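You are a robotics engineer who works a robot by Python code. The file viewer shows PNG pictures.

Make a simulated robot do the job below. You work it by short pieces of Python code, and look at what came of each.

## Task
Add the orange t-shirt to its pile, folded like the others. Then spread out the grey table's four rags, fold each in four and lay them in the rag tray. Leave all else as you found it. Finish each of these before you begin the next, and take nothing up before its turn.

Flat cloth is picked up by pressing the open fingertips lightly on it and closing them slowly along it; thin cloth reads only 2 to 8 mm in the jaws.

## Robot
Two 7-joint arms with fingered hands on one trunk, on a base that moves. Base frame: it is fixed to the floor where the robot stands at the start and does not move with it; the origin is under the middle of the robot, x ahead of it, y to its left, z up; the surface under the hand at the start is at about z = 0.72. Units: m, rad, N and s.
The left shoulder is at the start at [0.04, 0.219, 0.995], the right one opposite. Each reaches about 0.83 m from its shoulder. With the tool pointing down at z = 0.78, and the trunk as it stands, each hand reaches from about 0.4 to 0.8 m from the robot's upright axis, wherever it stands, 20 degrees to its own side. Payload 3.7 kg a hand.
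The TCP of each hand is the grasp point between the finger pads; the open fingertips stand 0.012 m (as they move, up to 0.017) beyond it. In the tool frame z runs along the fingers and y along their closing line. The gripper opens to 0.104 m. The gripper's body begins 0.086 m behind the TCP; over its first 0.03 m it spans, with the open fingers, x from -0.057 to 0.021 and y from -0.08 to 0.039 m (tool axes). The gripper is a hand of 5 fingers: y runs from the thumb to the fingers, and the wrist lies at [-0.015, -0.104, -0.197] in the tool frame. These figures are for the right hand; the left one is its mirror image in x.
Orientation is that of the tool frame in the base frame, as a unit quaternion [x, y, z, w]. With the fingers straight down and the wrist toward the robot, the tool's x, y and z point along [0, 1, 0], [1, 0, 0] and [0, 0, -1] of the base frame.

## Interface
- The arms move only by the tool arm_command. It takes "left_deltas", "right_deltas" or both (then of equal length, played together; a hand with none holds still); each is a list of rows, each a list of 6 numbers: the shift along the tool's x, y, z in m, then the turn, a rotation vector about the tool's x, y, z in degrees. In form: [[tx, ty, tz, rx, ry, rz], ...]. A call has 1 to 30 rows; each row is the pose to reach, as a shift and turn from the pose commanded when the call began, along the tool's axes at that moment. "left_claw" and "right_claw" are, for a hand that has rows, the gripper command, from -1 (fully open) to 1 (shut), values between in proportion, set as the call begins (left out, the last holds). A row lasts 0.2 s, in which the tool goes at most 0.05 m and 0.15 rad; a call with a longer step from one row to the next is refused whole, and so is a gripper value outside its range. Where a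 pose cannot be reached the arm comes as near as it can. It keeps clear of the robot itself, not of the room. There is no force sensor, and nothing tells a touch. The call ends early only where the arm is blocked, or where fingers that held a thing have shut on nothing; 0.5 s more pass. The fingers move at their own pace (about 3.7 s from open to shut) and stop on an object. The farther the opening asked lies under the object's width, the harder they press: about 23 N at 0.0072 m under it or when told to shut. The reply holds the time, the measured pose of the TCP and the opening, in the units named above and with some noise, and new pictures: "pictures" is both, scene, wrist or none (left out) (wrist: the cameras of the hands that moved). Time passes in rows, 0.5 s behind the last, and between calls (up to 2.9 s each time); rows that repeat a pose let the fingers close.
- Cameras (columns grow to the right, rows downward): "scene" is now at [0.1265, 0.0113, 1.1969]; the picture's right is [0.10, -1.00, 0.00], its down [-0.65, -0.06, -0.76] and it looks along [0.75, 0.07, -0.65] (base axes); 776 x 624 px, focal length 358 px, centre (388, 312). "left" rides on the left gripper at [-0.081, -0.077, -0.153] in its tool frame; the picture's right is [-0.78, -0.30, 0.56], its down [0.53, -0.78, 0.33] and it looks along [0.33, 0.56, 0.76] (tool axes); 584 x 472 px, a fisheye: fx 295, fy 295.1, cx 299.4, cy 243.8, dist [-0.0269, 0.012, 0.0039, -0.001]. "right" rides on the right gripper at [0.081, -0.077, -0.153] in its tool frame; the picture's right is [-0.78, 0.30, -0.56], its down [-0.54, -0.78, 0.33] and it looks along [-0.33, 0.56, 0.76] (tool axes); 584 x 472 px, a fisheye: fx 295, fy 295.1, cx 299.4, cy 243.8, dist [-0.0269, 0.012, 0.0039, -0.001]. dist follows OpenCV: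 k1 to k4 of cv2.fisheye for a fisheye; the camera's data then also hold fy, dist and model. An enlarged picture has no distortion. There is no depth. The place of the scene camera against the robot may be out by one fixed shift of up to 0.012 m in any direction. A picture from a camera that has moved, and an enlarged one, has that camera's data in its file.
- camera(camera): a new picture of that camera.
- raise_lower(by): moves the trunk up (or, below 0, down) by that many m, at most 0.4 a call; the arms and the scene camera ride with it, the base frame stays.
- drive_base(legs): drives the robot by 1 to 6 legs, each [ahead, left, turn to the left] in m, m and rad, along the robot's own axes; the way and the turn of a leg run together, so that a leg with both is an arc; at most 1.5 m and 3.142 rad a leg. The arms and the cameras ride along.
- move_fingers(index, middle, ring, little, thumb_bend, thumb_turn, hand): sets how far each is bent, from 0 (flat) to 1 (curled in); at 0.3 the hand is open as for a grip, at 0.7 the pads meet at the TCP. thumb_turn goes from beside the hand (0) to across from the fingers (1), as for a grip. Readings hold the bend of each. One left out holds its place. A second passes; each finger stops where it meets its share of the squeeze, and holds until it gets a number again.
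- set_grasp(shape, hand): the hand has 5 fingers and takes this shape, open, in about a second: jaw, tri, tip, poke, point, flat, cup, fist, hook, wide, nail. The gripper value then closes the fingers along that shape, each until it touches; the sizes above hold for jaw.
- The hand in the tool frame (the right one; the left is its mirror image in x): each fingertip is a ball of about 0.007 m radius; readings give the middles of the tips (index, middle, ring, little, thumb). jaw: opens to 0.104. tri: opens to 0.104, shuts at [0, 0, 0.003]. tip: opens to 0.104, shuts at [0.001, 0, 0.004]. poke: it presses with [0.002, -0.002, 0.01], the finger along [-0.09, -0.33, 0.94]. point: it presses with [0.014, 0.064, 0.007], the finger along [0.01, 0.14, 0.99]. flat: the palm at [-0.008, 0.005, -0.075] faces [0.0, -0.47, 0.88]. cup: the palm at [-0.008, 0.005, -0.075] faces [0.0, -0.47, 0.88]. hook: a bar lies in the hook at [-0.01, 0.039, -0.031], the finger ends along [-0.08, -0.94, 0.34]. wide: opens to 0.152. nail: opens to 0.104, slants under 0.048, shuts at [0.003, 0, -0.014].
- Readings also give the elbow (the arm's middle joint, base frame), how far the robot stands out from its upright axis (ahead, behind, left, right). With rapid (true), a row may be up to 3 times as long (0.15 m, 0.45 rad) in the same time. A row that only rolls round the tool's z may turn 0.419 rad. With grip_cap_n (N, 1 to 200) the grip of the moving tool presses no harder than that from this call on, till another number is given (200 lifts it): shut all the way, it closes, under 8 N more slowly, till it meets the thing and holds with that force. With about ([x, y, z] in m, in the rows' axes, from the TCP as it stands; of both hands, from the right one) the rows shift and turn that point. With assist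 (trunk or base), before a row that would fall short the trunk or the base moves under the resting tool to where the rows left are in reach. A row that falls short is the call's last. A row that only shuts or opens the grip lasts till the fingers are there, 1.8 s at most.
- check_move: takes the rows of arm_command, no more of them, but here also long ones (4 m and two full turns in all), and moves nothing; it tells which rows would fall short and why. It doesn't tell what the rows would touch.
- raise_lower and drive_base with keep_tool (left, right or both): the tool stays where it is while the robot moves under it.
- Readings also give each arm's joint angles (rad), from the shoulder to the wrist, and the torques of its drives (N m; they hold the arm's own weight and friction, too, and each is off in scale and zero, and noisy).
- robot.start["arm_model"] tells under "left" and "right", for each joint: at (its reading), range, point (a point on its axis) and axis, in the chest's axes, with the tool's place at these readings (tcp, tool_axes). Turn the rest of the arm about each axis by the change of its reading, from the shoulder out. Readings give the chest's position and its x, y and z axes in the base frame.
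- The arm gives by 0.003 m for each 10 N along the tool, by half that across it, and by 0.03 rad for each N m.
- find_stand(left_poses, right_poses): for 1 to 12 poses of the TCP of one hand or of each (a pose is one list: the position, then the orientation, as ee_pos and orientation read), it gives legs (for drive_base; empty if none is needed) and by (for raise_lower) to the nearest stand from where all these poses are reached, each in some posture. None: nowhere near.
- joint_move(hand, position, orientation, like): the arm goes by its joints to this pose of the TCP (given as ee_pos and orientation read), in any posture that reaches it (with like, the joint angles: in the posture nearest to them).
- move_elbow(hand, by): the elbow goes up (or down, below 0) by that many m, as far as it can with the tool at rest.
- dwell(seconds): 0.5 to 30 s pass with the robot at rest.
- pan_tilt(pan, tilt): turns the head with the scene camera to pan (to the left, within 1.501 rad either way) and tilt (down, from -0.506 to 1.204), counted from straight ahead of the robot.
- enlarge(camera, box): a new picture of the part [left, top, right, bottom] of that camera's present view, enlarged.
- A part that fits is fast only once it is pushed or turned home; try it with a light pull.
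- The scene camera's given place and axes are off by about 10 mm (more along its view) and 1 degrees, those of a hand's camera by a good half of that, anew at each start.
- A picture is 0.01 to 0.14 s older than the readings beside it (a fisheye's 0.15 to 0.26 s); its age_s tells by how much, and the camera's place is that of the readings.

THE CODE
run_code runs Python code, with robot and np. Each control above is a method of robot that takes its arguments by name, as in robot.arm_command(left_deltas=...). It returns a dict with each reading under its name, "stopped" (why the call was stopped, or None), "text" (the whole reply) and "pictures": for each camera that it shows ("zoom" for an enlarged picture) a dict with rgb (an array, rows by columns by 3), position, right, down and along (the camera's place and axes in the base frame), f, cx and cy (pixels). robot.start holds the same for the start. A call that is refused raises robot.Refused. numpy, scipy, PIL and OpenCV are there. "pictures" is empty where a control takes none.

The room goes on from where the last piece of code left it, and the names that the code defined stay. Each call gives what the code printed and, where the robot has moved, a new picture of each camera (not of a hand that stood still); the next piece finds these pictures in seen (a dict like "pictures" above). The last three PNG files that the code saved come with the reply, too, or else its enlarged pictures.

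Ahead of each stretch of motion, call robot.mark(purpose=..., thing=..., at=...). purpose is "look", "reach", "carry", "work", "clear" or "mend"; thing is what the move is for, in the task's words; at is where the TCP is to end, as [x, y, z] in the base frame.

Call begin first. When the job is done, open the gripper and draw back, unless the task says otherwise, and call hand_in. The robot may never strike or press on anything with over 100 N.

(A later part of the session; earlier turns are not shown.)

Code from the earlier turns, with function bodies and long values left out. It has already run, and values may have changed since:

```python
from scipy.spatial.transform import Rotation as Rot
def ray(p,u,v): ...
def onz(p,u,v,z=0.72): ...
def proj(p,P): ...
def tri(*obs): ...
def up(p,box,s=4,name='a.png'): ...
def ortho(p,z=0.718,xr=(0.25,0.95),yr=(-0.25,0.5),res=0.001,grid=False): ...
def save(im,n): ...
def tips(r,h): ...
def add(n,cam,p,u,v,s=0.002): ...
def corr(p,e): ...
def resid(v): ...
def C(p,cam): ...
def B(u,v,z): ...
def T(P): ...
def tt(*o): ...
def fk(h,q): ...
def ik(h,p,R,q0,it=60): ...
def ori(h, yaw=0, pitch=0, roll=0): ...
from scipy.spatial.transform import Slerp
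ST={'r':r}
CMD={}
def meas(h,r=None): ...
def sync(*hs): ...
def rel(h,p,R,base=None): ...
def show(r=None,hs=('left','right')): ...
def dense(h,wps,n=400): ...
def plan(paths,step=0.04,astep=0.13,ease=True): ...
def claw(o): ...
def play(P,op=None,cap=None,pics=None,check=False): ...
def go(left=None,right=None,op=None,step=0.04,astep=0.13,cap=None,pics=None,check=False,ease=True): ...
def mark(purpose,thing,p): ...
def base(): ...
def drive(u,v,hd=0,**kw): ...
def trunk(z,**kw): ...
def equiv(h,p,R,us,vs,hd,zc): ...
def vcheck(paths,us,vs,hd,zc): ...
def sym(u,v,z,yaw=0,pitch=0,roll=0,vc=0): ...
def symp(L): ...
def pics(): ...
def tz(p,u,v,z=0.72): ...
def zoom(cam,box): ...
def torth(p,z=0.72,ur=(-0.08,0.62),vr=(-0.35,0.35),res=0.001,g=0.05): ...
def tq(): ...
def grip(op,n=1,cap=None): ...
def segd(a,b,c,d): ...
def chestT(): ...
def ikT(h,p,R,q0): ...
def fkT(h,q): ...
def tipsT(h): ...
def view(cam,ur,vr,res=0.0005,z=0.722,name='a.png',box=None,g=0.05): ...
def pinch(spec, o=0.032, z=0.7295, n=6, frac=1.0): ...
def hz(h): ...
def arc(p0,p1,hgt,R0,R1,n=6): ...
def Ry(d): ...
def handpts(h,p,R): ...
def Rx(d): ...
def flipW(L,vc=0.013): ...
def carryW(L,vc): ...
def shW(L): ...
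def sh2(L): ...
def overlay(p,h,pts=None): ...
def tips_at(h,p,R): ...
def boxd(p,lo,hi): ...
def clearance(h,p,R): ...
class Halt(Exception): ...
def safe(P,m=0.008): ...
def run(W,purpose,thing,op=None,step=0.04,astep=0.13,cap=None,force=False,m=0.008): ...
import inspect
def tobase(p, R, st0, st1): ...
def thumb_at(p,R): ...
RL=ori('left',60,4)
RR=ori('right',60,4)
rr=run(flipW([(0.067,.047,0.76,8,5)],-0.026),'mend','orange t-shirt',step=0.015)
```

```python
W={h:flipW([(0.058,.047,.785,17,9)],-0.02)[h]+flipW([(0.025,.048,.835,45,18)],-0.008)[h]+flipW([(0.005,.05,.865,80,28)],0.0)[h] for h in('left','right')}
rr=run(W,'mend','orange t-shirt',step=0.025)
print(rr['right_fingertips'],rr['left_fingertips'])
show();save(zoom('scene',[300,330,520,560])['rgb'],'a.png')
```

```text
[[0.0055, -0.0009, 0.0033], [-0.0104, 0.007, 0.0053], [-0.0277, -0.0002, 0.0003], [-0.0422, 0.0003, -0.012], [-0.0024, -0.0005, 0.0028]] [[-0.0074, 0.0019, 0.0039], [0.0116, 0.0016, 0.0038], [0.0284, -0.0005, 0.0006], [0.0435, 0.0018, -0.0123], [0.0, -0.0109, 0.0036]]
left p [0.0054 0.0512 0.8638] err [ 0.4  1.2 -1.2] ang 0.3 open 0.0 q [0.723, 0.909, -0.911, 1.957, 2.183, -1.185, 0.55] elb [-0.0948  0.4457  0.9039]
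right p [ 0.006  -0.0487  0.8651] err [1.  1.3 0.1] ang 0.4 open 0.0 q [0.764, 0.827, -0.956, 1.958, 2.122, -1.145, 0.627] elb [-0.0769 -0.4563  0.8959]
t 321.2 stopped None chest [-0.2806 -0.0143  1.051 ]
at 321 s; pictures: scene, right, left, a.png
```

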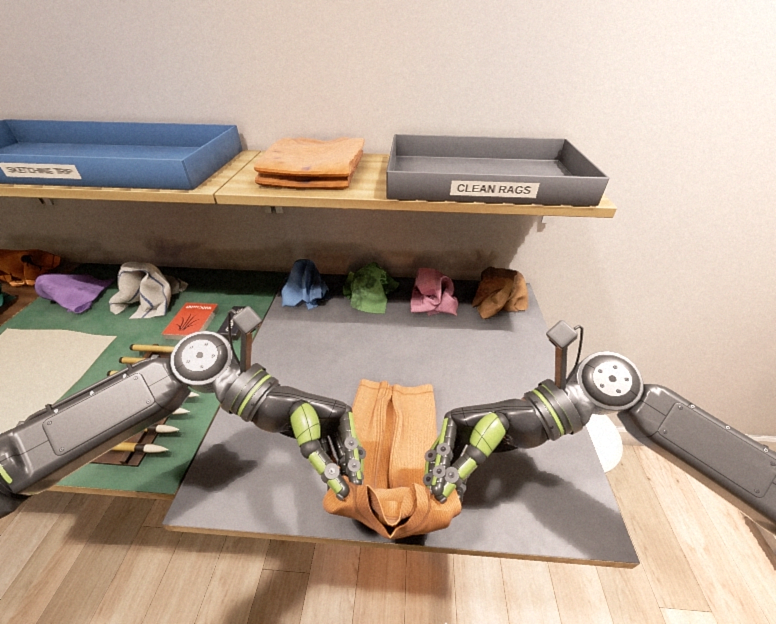

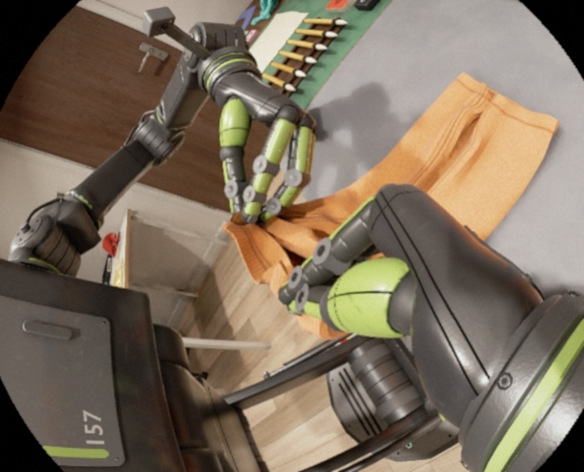

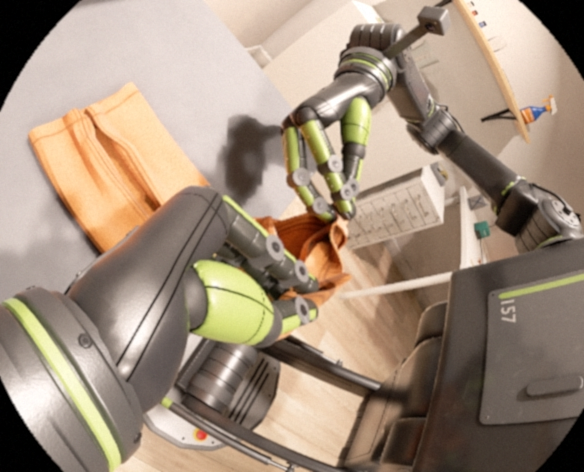

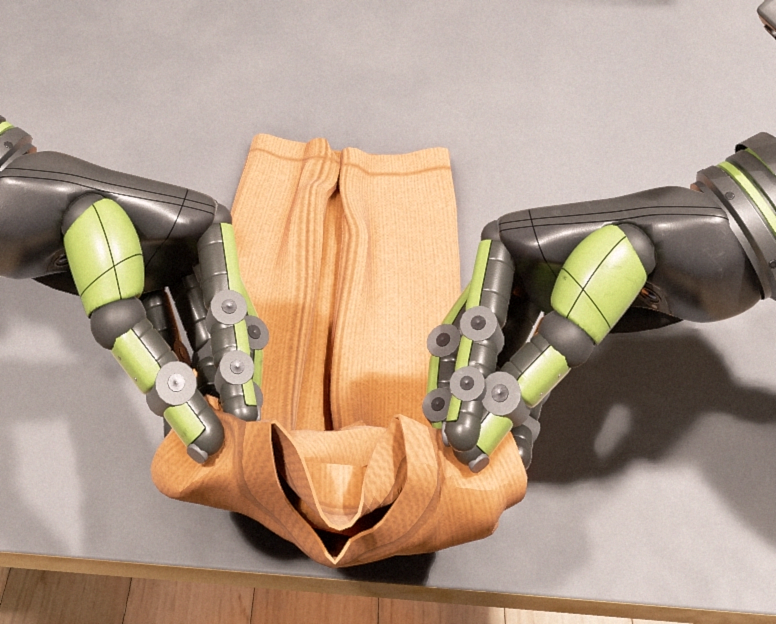

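```python
Ps=C(seen['scene'],'scene')
print('now',tz(Ps,361,380,0.728),tz(Ps,432,386,0.728))
print('first time',tz(Ps,365,390,0.73),tz(Ps,452,396,0.73))
view('scene',(-0.02,0.33),(-0.175,0.175),res=0.0005,z=0.728,name='a.png')
```

```text
now [0.2591 0.0748 0.728 ] [ 0.2552 -0.0574  0.728 ]
first time [0.2353 0.0643 0.73  ] [ 0.234  -0.0925  0.73  ]
at 321 s; pictures: a.png
```

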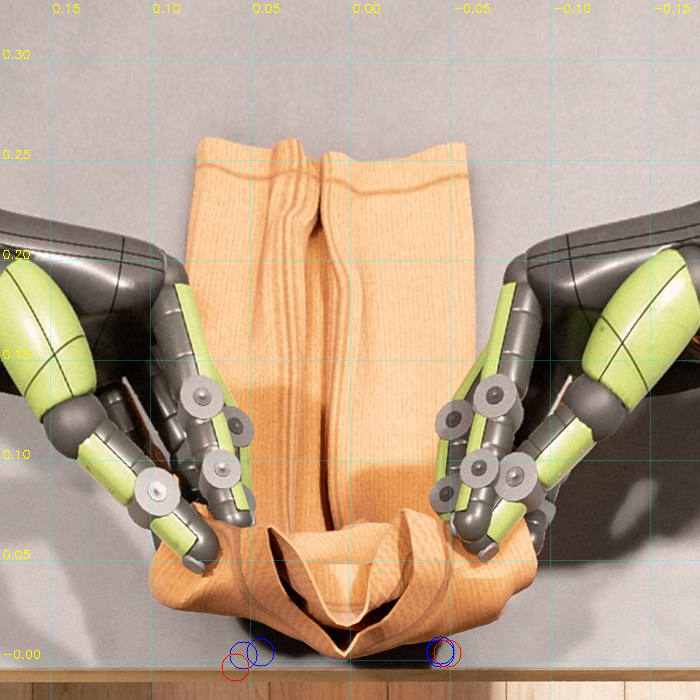

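```python
mark('mend','orange t-shirt',(0.06,-0.045,0.865))
drive(-0.225,-0.006,0)
print(CMD['left'][0],CMD['right'][0])
rr=run(flipW([(0.105,.054,.865,105,30),(0.165,.055,.843,114,30),(0.205,.055,.818,105,30)],0.008),'mend','orange t-shirt',step=0.025)
show();view('scene',(-0.02,0.33),(-0.175,0.175),res=0.0005,z=0.735,name='a.png')
```

```text
base [-0.226 -0.008  0.113] None
[0.0599 0.0611 0.8634] [ 0.061  -0.0386  0.8643]
left p [0.2039 0.0626 0.8183] err [-1.1 -0.4  0.3] ang 0.4 open 0.0 q [0.916, 0.48, -0.991, 1.005, 2.302, -1.627, 0.518] elb [0.0461 0.3457 0.884 ]
right p [ 0.2034 -0.0475  0.8183] err [-1.6 -0.5  0.3] ang 0.2 open 0.0 q [0.909, 0.45, -0.998, 1.03, 2.293, -1.574, 0.543] elb [ 0.0512 -0.3468  0.88  ]
t 325.1 stopped None chest [-0.2255 -0.006   1.0509]
at 325 s; pictures: scene, right, left, a.png
```

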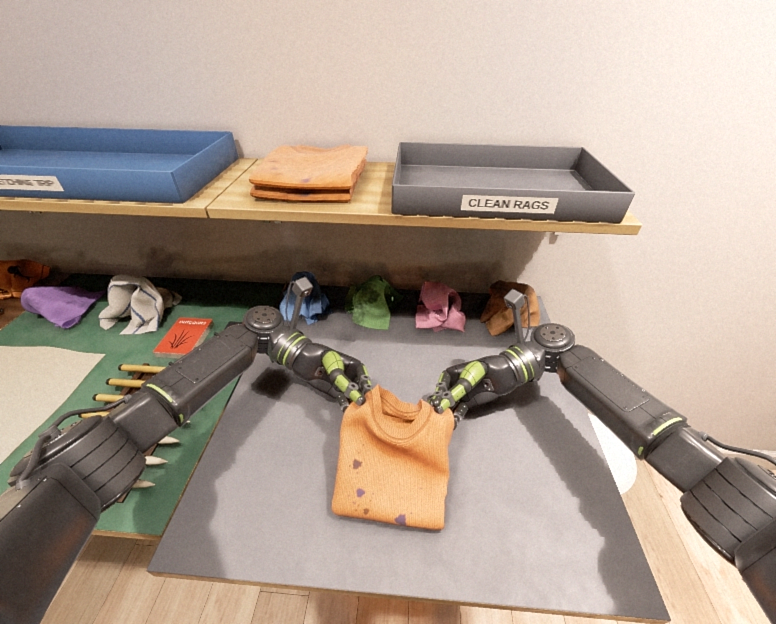

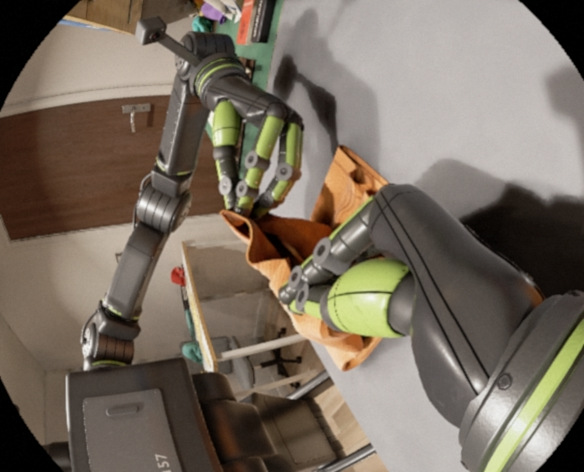

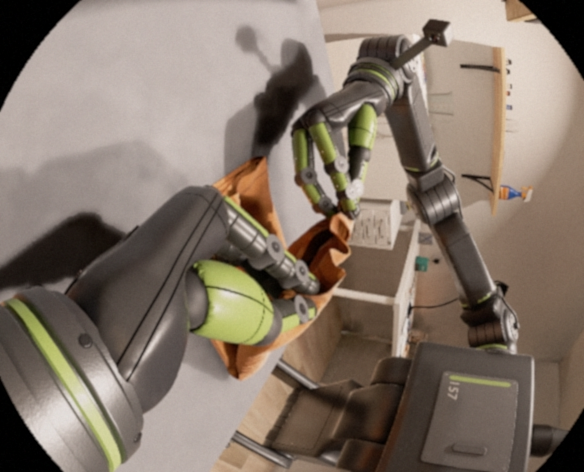

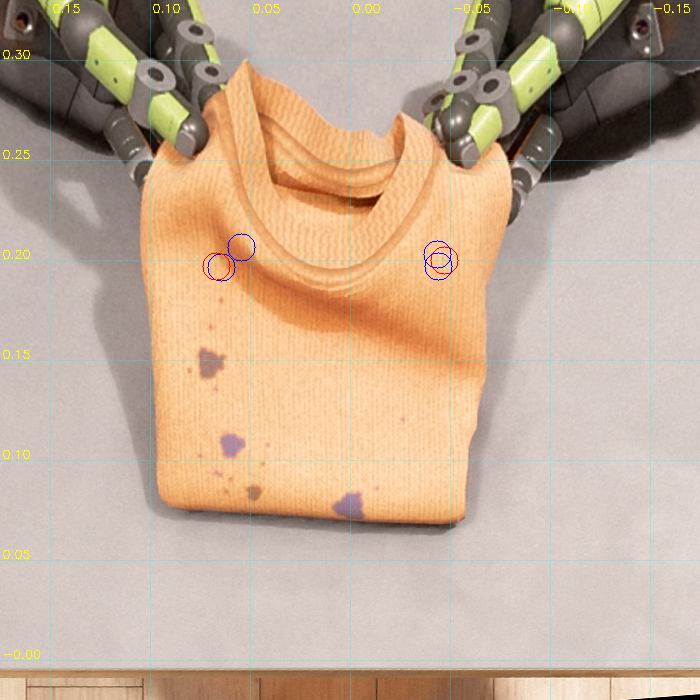

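```python
P={}
for h,s in(('left',1),('right',-1)):
    p,R=CMD[h]
    P[h]=[(p+np.array([0.002*min(i,3),s*d,-0.001*min(i,3)]),R) for i,d in enumerate([0,0,0.002,0.005,0.01,0.018,0.03,0.045,0.06,0.068])]
print(safe(P))
mark('clear','orange t-shirt',P['right'][-1][0])
rr=play(P,{'left':0.025,'right':0.025})
view('scene',(-0.02,0.33),(-0.175,0.175),res=0.0005,z=0.735,name='a.png')
```

```text
True
at 329 s; pictures: scene, right, left, a.png
```

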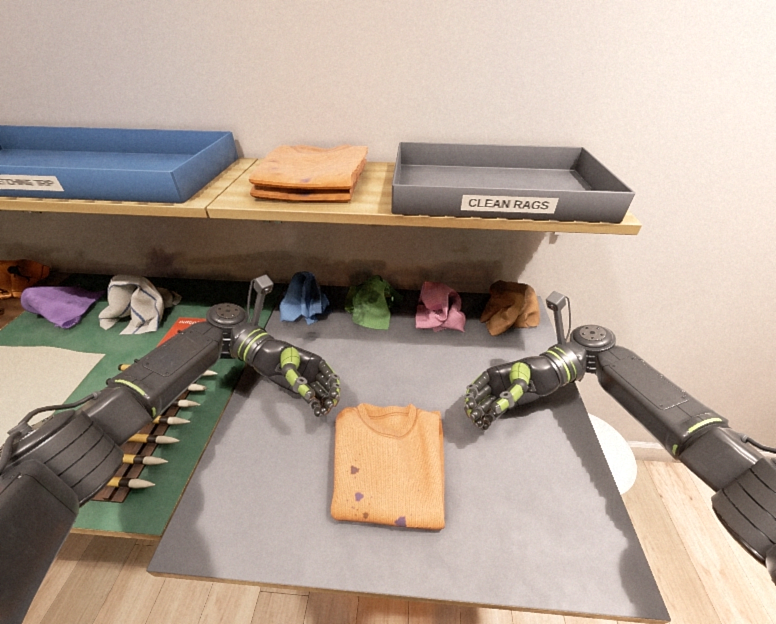

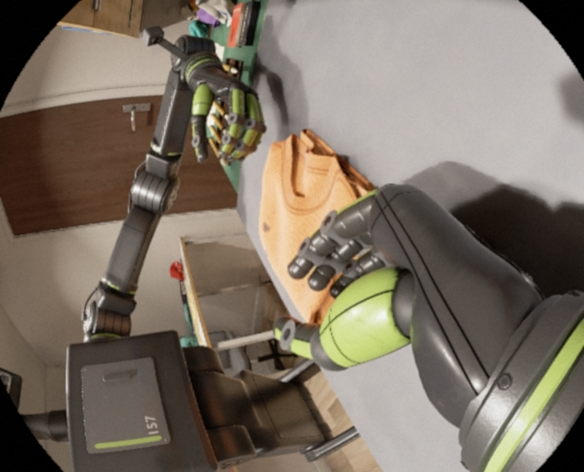

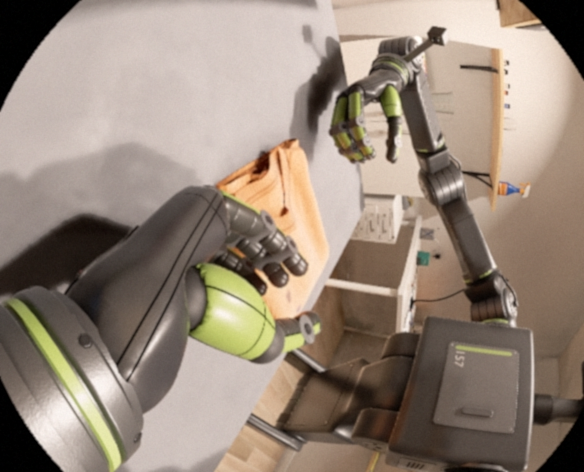

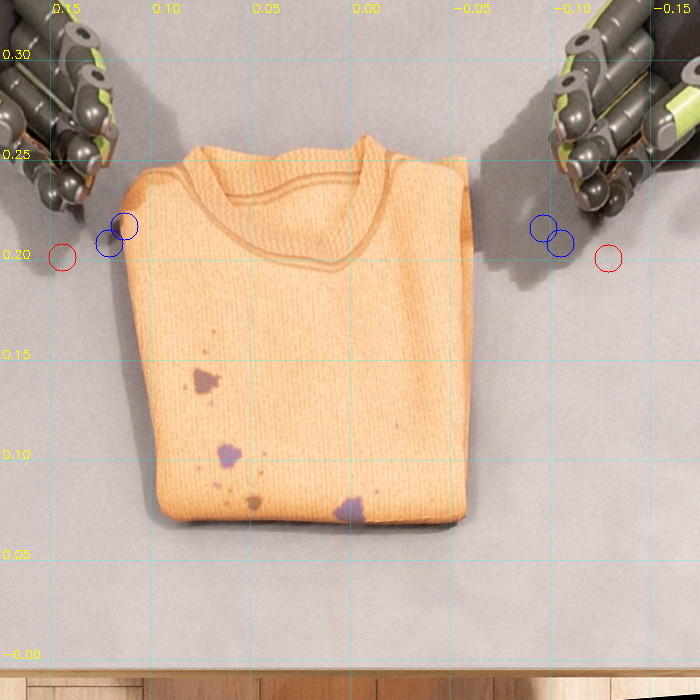

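```python
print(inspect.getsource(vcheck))
def sideW(L,vc,yaw=75,pitch=28):
    return {h:[((u,vc+s*v,z),Ry(th)@ori(h,yaw,pitch)) for u,v,z,th in L] for h,s in(('left',1),('right',-1))}
for yaw,pitch,th in ((75,28,-20),(75,28,-30),(65,28,-20),(80,20,-25)):
  for us,zc in((-0.2,1.22),(-0.18,1.25)):
    W=sideW([(0.42,.055,1.24,-45),(0.5,.055,1.17,-35),(0.56,.055,1.09,th)],0.179,yaw,pitch)
    print(yaw,pitch,th,us,zc);vcheck(W,us,0.175,0,zc)
  for h in W:
    a,w,c=handpts(h,*W[h][-1]);print('  ',h,'umax',a[:,0].max().round(3),'low',a[:,2].min().round(3),'wrist',w,'cam',c)
pS=zoom('scene',[130,110,420,230]);save(pS['rgb'],'a.png')
```

```text
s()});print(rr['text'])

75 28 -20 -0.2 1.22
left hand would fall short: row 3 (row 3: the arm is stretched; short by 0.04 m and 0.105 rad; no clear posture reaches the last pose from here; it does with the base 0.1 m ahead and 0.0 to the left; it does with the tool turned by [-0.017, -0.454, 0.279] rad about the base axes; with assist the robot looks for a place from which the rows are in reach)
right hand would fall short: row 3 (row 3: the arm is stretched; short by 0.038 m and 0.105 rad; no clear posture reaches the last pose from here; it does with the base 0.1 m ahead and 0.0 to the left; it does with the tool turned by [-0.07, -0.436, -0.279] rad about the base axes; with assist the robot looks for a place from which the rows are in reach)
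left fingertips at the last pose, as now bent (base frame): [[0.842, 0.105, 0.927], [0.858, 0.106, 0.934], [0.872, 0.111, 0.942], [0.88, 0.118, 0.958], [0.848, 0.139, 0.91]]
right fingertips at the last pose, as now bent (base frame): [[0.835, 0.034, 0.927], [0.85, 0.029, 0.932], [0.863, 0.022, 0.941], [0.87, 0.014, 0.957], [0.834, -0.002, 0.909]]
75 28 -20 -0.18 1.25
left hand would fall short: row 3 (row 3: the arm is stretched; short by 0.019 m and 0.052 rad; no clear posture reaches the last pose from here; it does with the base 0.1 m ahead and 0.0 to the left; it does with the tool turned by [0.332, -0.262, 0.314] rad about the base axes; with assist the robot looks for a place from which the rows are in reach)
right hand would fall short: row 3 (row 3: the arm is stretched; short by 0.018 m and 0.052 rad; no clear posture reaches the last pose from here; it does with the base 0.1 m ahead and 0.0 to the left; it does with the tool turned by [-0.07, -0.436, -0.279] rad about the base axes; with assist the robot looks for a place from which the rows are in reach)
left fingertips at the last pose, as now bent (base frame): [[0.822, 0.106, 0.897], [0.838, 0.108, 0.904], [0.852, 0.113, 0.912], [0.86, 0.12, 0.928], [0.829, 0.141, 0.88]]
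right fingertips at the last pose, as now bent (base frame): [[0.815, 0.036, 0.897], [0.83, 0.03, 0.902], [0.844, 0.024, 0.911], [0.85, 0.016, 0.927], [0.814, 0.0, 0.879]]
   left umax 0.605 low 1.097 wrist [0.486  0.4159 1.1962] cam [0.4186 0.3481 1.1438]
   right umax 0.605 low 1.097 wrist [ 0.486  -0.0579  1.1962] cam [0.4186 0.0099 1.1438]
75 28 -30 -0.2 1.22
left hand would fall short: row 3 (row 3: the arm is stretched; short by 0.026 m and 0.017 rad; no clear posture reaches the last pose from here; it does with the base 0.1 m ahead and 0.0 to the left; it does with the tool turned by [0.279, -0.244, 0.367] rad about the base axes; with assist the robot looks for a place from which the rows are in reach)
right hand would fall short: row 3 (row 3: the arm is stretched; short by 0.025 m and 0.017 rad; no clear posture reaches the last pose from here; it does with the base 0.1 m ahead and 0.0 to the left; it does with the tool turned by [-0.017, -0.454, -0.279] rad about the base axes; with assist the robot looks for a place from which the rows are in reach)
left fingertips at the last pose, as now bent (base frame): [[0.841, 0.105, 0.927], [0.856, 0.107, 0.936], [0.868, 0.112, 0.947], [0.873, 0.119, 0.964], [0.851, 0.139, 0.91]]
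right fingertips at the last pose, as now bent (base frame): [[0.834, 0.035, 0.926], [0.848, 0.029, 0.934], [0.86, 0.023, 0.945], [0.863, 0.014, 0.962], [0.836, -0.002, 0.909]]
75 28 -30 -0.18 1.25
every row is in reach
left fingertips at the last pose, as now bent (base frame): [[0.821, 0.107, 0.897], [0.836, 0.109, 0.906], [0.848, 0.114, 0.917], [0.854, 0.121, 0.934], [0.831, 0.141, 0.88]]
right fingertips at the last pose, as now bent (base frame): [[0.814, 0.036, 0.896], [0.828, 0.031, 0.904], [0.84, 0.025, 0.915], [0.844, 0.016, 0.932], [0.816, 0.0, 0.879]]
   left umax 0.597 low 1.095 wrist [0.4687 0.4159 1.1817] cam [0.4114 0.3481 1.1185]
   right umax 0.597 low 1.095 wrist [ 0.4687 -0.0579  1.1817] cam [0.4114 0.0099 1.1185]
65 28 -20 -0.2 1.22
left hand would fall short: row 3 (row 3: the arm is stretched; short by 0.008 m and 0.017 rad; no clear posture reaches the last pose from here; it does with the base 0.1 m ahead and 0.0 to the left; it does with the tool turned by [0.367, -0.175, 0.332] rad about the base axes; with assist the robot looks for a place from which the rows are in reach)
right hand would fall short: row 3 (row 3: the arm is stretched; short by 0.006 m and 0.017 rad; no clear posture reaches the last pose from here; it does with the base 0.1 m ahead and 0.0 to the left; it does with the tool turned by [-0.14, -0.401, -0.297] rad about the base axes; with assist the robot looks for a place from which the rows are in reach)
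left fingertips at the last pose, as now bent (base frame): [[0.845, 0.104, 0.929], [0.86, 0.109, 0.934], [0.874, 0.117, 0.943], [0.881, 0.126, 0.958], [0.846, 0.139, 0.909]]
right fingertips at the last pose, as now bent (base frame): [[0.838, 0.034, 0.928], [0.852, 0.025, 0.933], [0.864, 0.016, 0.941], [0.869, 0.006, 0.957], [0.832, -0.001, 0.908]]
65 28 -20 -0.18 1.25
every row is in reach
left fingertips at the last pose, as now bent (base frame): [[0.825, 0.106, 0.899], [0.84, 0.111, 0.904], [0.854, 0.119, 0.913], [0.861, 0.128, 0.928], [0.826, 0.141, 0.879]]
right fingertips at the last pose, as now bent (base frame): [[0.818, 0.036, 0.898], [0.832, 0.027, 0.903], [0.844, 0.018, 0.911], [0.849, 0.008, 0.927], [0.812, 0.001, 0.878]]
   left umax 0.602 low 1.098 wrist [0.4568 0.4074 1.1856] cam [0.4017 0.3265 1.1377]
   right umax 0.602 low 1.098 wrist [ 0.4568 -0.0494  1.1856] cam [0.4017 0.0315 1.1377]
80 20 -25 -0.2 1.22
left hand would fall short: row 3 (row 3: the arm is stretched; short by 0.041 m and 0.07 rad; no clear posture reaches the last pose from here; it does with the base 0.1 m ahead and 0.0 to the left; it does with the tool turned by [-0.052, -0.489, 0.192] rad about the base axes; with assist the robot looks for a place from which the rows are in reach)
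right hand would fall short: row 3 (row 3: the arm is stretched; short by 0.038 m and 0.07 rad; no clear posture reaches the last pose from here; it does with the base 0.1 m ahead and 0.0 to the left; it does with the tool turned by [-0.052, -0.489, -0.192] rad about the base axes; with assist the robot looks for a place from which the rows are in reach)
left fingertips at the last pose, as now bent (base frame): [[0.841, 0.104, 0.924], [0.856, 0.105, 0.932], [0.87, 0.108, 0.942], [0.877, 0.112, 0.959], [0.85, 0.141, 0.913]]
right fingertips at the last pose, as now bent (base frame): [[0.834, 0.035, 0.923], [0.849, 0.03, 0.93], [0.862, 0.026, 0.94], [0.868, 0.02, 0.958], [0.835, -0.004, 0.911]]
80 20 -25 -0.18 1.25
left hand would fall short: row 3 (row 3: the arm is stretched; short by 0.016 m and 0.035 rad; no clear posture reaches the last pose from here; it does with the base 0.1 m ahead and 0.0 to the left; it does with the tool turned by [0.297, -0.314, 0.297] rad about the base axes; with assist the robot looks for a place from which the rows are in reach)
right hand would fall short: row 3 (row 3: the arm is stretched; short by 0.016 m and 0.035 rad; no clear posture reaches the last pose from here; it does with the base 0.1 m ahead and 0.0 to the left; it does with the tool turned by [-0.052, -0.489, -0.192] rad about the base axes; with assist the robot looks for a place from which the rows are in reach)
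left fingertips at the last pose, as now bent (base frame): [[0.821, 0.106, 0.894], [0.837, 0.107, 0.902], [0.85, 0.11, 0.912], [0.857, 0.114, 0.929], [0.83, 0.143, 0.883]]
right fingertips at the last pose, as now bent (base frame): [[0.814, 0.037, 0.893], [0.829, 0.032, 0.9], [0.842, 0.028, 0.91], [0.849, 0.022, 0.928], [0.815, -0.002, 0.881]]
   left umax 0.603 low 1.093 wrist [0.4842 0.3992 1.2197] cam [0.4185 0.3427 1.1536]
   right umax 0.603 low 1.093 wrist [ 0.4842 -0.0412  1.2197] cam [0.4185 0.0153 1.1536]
at 329 s; pictures: scene, a.png
```

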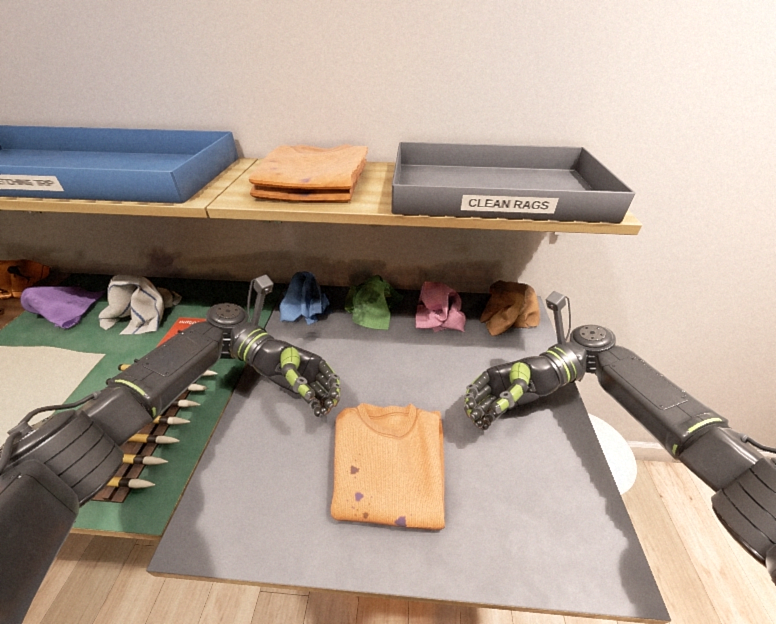

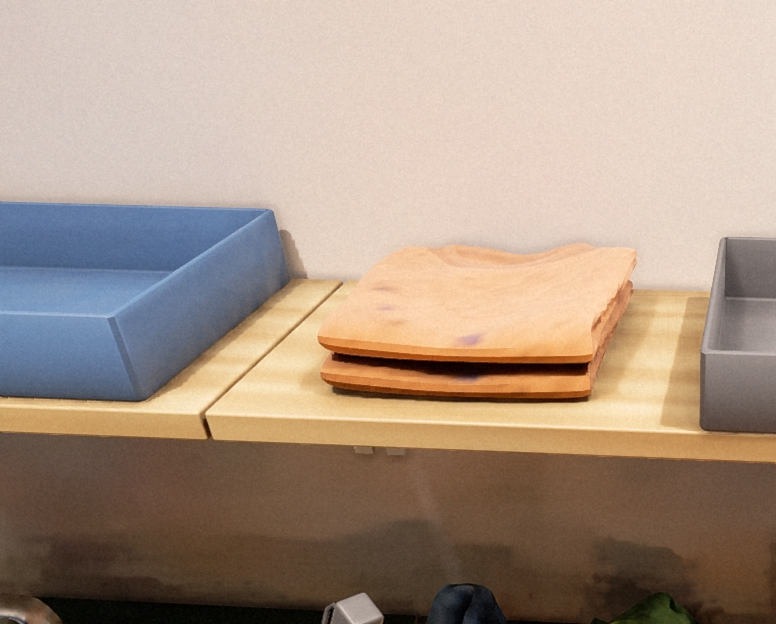

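```python
W={}
for h,s,vv in(('left',1,0.12),('right',-1,-0.07)):
    p,R=CMD[h];R1=ori(h,70,22);sl=Slerp([0,1],Rot.from_matrix([R,R1]))
    W[h]=[((0.213,p[1]+s*0.005,0.822),sl(0.3).as_matrix()),((0.215,(p[1]+vv)/2+s*0.008,0.81),sl(0.7).as_matrix()),((0.213,vv,0.785),R1)]
rr=run(W,'mend','orange t-shirt',op={'left':0.058,'right':0.045})
show()
pL=zoom('left',[230,170,470,410]);save(pL['rgb'],'b.png')
pR=zoom('right',[120,170,360,410]);save(pR['rgb'],'c.png')
view('scene',(-0.02,0.33),(-0.175,0.175),res=0.0005,z=0.735,name='a.png')
```

```text
left p [0.2123 0.1201 0.7861] err [-0.7  0.1  1.1] ang 0.4 open 0.0573 q [0.627, 0.955, -0.766, 1.925, 1.689, -0.82, -0.71] elb [-0.0636  0.4649  0.902 ]
right p [ 0.2121 -0.0698  0.7857] err [-0.9  0.2  0.7] ang 0.4 open 0.0435 q [0.712, 0.834, -0.885, 1.958, 1.471, -0.785, -0.48] elb [-0.0295 -0.4494  0.8899]
t 332.5 stopped None chest [-0.2267 -0.0057  1.0509]
at 332 s; pictures: scene, right, left, b.png, c.png, a.png
```

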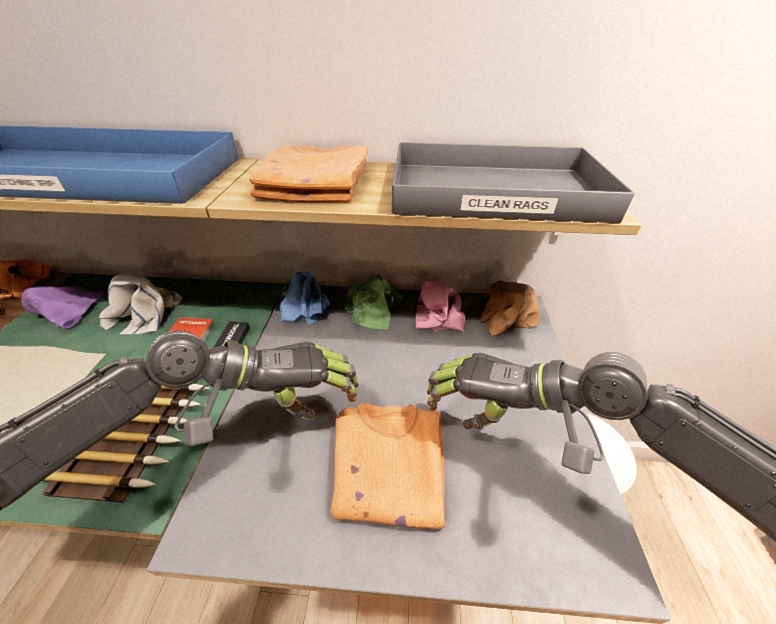

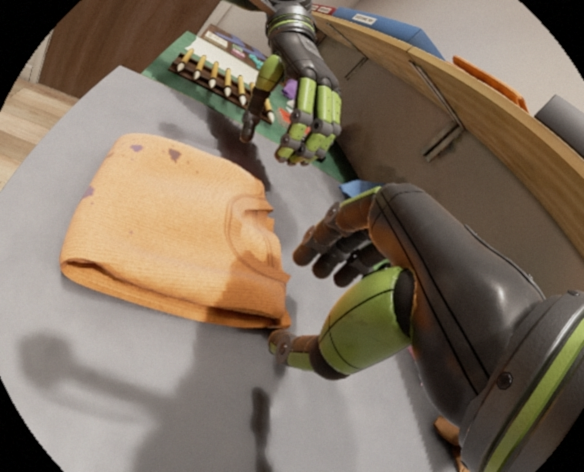

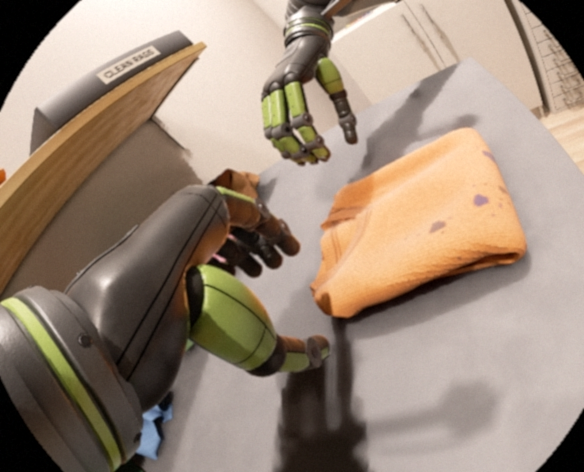

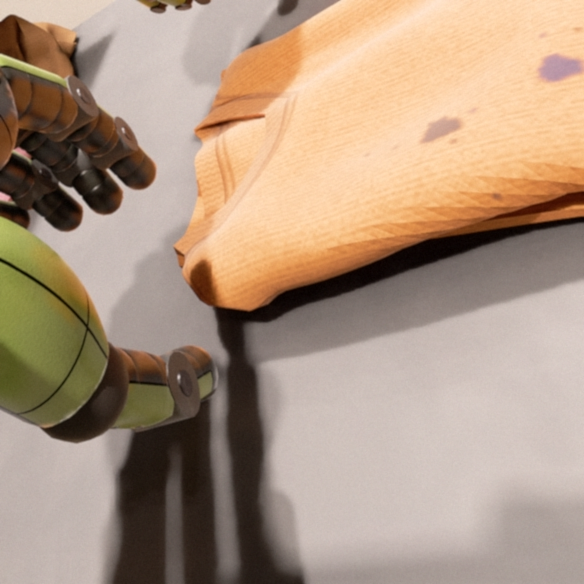

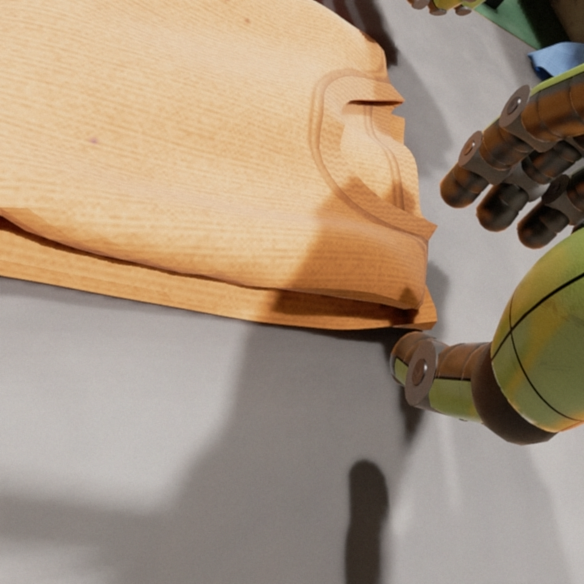

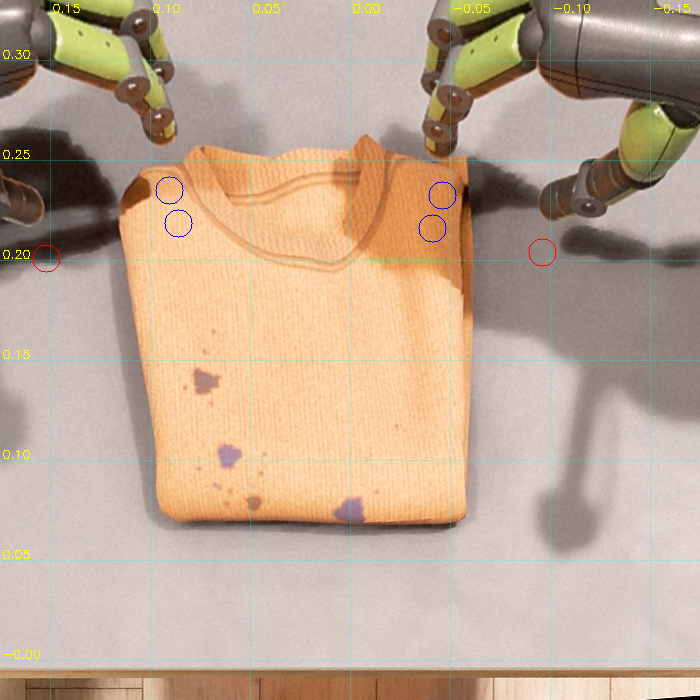

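```python
pS=zoom('scene',[320,385,460,540]);save(pS['rgb'],'a.png')
def sp(u,v,z=0.735): return proj(pS,np.array([B(u,v,z)]))[0]
print('L collar tip',tt((pL,176,248),(pS,*sp(0.257,0.076))))
print('R collar tip',tt((pR,436,227),(pS,*sp(0.263,-0.007))))
print('stain',tt((pL,441,130),(pS,*sp(0.139,0.072))))
print('stain2',tt((pL,560,68),(pS,*sp(0.102,0.061))))
print('L shoulder',tt((pL,255,310),(pS,*sp(0.222,0.115))))
print('R hem corner',tt((pR,436,325),(pS,*sp(0.252,-0.057))))
print('R shoulder',tt((pR,420,305),(pS,*sp(0.243,-0.055))))
print('dot',tt((pR,93,140),(pS,*sp(0.117,-0.023))))
print('L shadow edge', tz(pL,262,322,0.719),tz(pL,430,262,0.719))
```

```text
L collar tip (array([0.2522, 0.0749, 0.7396]), array([0.0013, 0.0013]))
R collar tip (array([ 0.2592, -0.0066,  0.7375]), array([0.0017, 0.0017]))
stain (array([0.1286, 0.0696, 0.7549]), array([0.0009, 0.0009]))
stain2 (array([0.0935, 0.0592, 0.754 ]), array([0.0007, 0.0007]))
L shoulder (array([0.2112, 0.1127, 0.74  ]), array([0.0065, 0.0065]))
R hem corner (array([ 0.2518, -0.0568,  0.7326]), array([0.0016, 0.0016]))
R shoulder (array([ 0.2374, -0.0539,  0.7407]), array([0.0015, 0.0015]))
dot (array([ 0.111 , -0.0227,  0.7466]), array([0.0009, 0.0009]))
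L shadow edge [0.2142 0.1073 0.719 ] [0.1472 0.0944 0.719 ]
at 332 s; pictures: a.png
```

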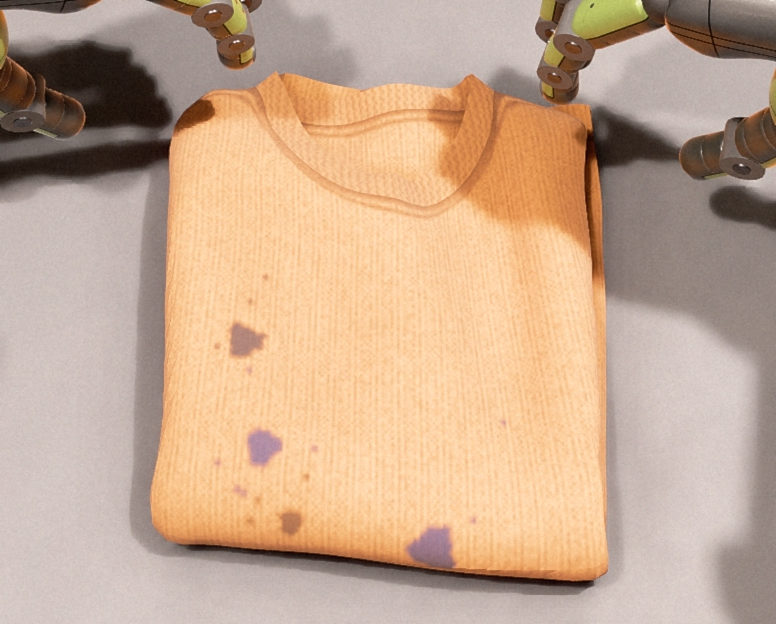

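```python
RL=ori('left',70,22);RR=ori('right',70,22)
def th_at(h,p,R): return np.array(p,float)-R@np.array(ST['r'][h+'_fingertips'])[4]
Wl=[(th_at('left',p,RL),RL) for p in [(0.198,0.138,0.745),(0.198,0.13,0.7275),(0.198,0.118,0.7268),(0.198,0.106,0.7268)]]
rr=run({'left':Wl},'mend','orange t-shirt',step=0.014)
print(tipsT('left'))
save(zoom('left',[230,170,470,410])['rgb'],'b.png')
save(zoom('right',[120,110,360,350])['rgb'],'c.png')
view('scene',(-0.02,0.33),(-0.175,0.175),res=0.0005,z=0.74,name='a.png')
```

```text
[[0.215  0.0407 0.7549]
 [0.2311 0.0451 0.754 ]
 [0.2458 0.0527 0.7576]
 [0.2594 0.0592 0.7702]
 [0.1973 0.1064 0.7278]]
at 334 s; pictures: scene, left, b.png, c.png, a.png
```

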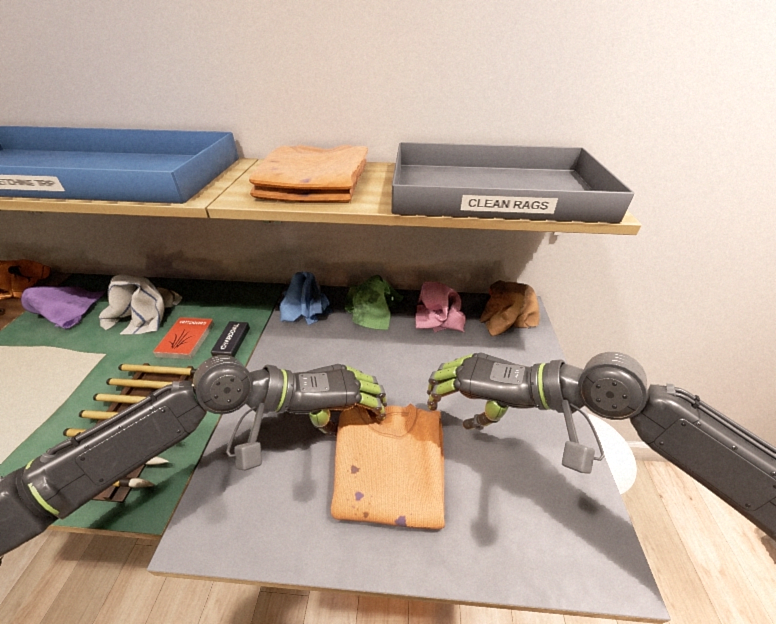

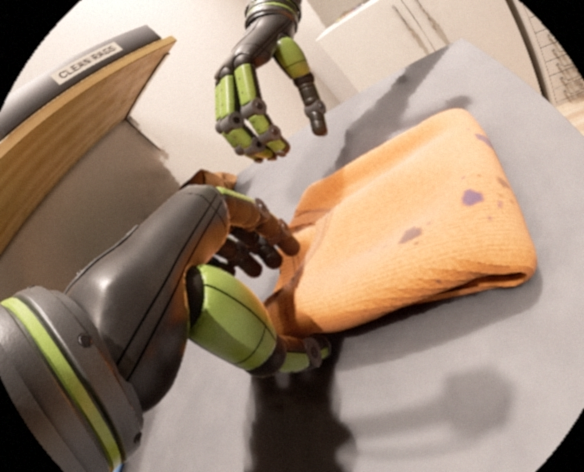

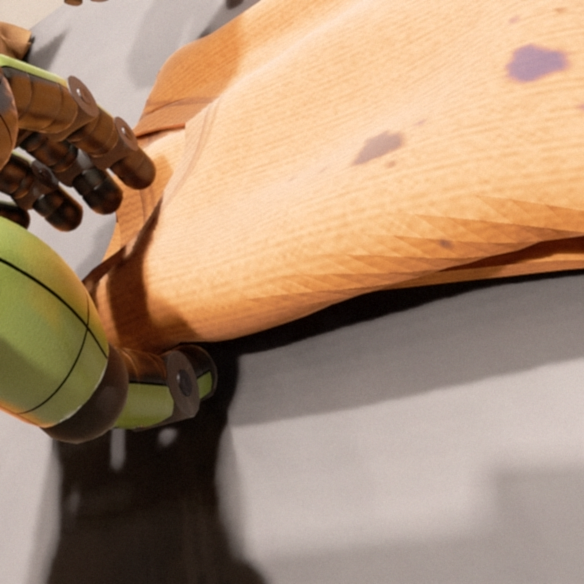

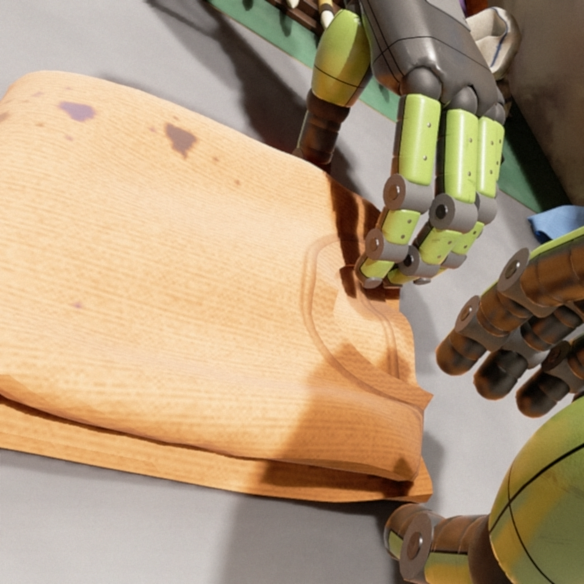

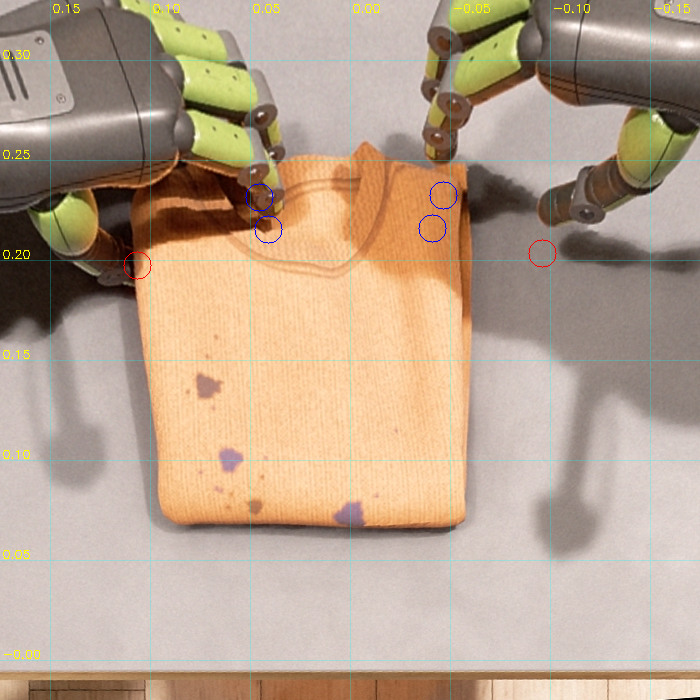

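```python
Wr=[(th_at('right',p,RR),RR) for p in [(0.202,-0.082,0.745),(0.201,-0.076,0.7275)]]
rr=run({'right':Wr},'mend','orange t-shirt',step=0.016)
print(tipsT('right'))
def scoop(hs,frac=0.7,zt=0.7268,dend=0.017,extra=2):
    # thumb slides on the table, fingers come down nearly in place
    d0={h:float(np.linalg.norm(tipsT(h)[0]-tipsT(h)[4])) for h in hs}
    n=int(np.ceil((max(d0.values())-dend)/0.0056));P={}
    for h in hs:
        p,R=CMD[h];y=R[:,1];yh=np.array([y[0],y[1],0]);P[h]=[]
        for i in range(n+extra):
            d=max(dend,d0[h]-0.0056*(i+1));q=p+yh*frac*(d0[h]-d)/2
            q[2]=zt+d/2*y[2]-0.004*R[2,2]
            P[h].append((q,R))
    rr=play(P,{h:0 for h in hs})
    for h in hs: print(h,np.round(CMD[h][0],4),'open',rr[h+'_opening'],'tips',rr[h+'_fingertips'])
    return rr
mark('mend','orange t-shirt',(0.215,-0.035,0.734))
rr=scoop(['left','right'],frac=0.65)
save(zoom('left',[230,130,500,400])['rgb'],'b.png')
save(zoom('right',[100,130,370,400])['rgb'],'c.png')
view('scene',(-0.02,0.33),(-0.175,0.175),res=0.0005,z=0.74,name='a.png')
```

```text
[[ 0.2125 -0.0214  0.7501]
 [ 0.2291 -0.0267  0.7506]
 [ 0.2454 -0.0329  0.7535]
 [ 0.257  -0.0404  0.7664]
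 [ 0.2004 -0.0763  0.7285]]
left [0.2155 0.0586 0.7337] open 0.0 tips [[-0.0025, 0.0036, 0.004], [0.0094, 0.0006, 0.0047], [0.028, -0.0001, 0.001], [0.0426, 0.0014, -0.0122], [0.0011, -0.0121, 0.0028]]
right [ 0.214  -0.0375  0.7337] open 0.0 tips [[0.0054, 0.0055, 0.0046], [-0.011, 0.0054, 0.0037], [-0.0265, 0.0002, 0.0009], [-0.0433, 0.002, -0.0122], [-0.001, -0.0101, 0.004]]
at 338 s; pictures: scene, right, left, b.png, c.png, a.png
```

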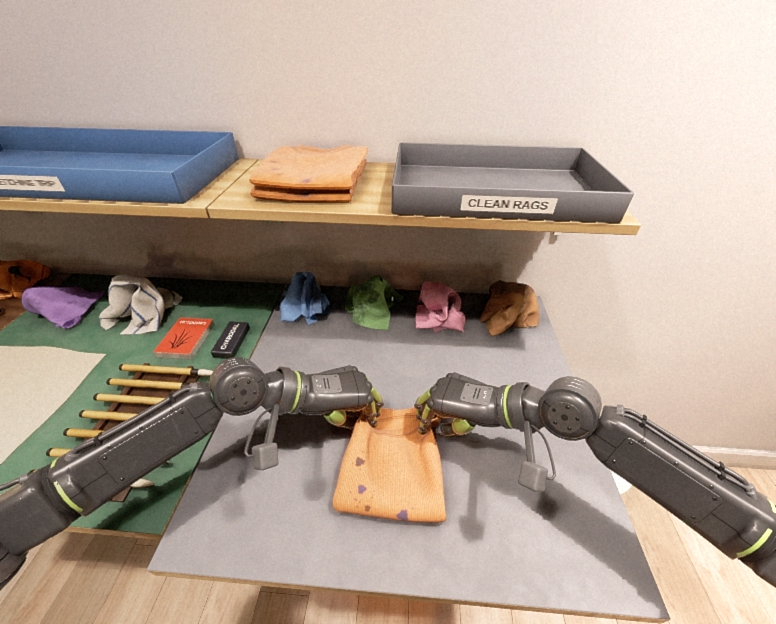

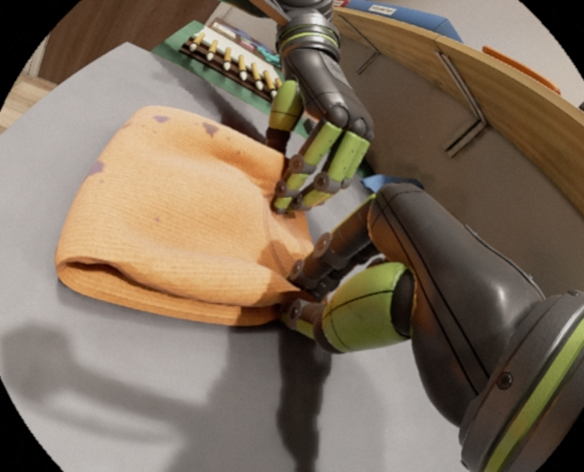

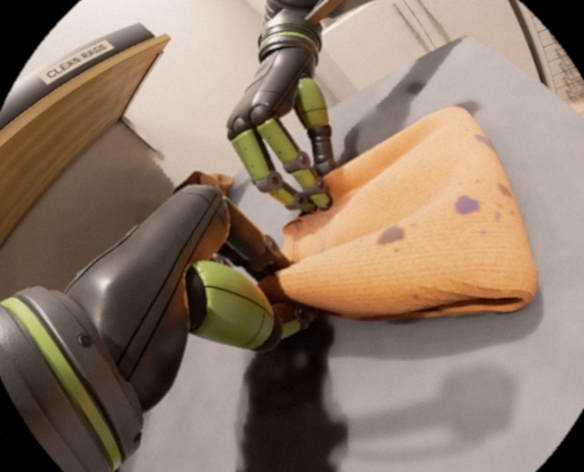

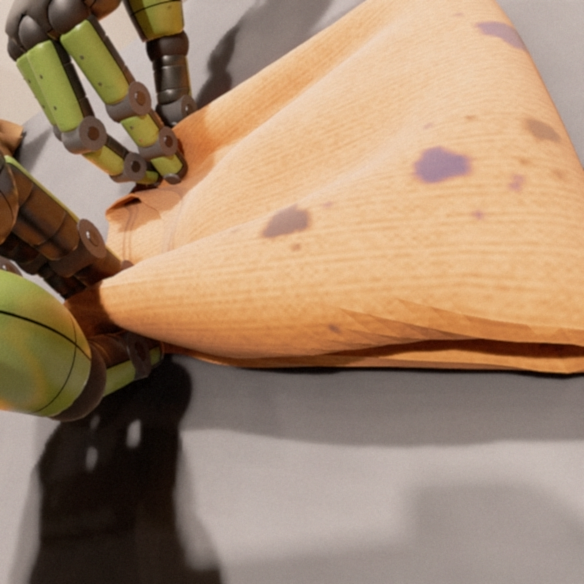

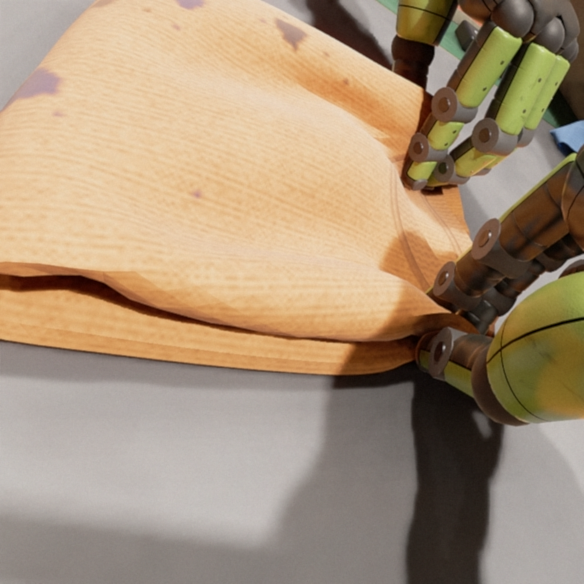

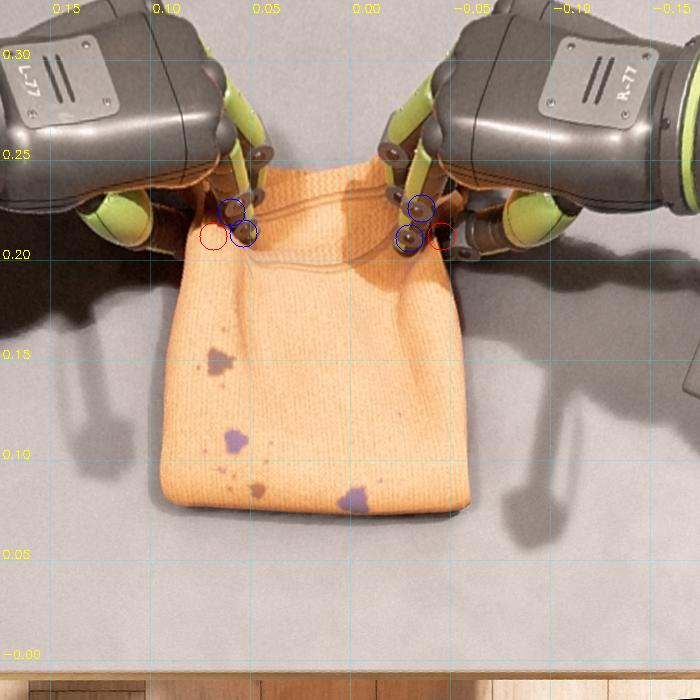

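```python
VC=0.0105
def sideW(L,vc,yaw=70,pitch=22):
    return {h:[((u,vc+s*v,z),Ry(th)@ori(h,yaw,pitch)) for u,v,z,th in L] for h,s in(('left',1),('right',-1))}
rr=run(sideW([(0.211,.048,0.755,-8),(0.205,.048,0.782,-16)],VC),'mend','orange t-shirt',step=0.018)
print(rr['left_fingertips'],rr['right_fingertips'])
save(zoom('left',[230,130,500,400])['rgb'],'b.png')
save(zoom('right',[100,130,370,400])['rgb'],'c.png')
```

```text
[[-0.0025, 0.0036, 0.004], [0.0094, 0.0006, 0.0047], [0.028, -0.0001, 0.001], [0.0426, 0.0014, -0.0122], [0.0011, -0.0121, 0.0028]] [[0.0054, 0.0055, 0.0046], [-0.011, 0.0054, 0.0037], [-0.0269, -0.0011, 0.0006], [-0.0433, 0.002, -0.0122], [-0.001, -0.0101, 0.004]]
at 339 s; pictures: scene, right, left, b.png, c.png
```

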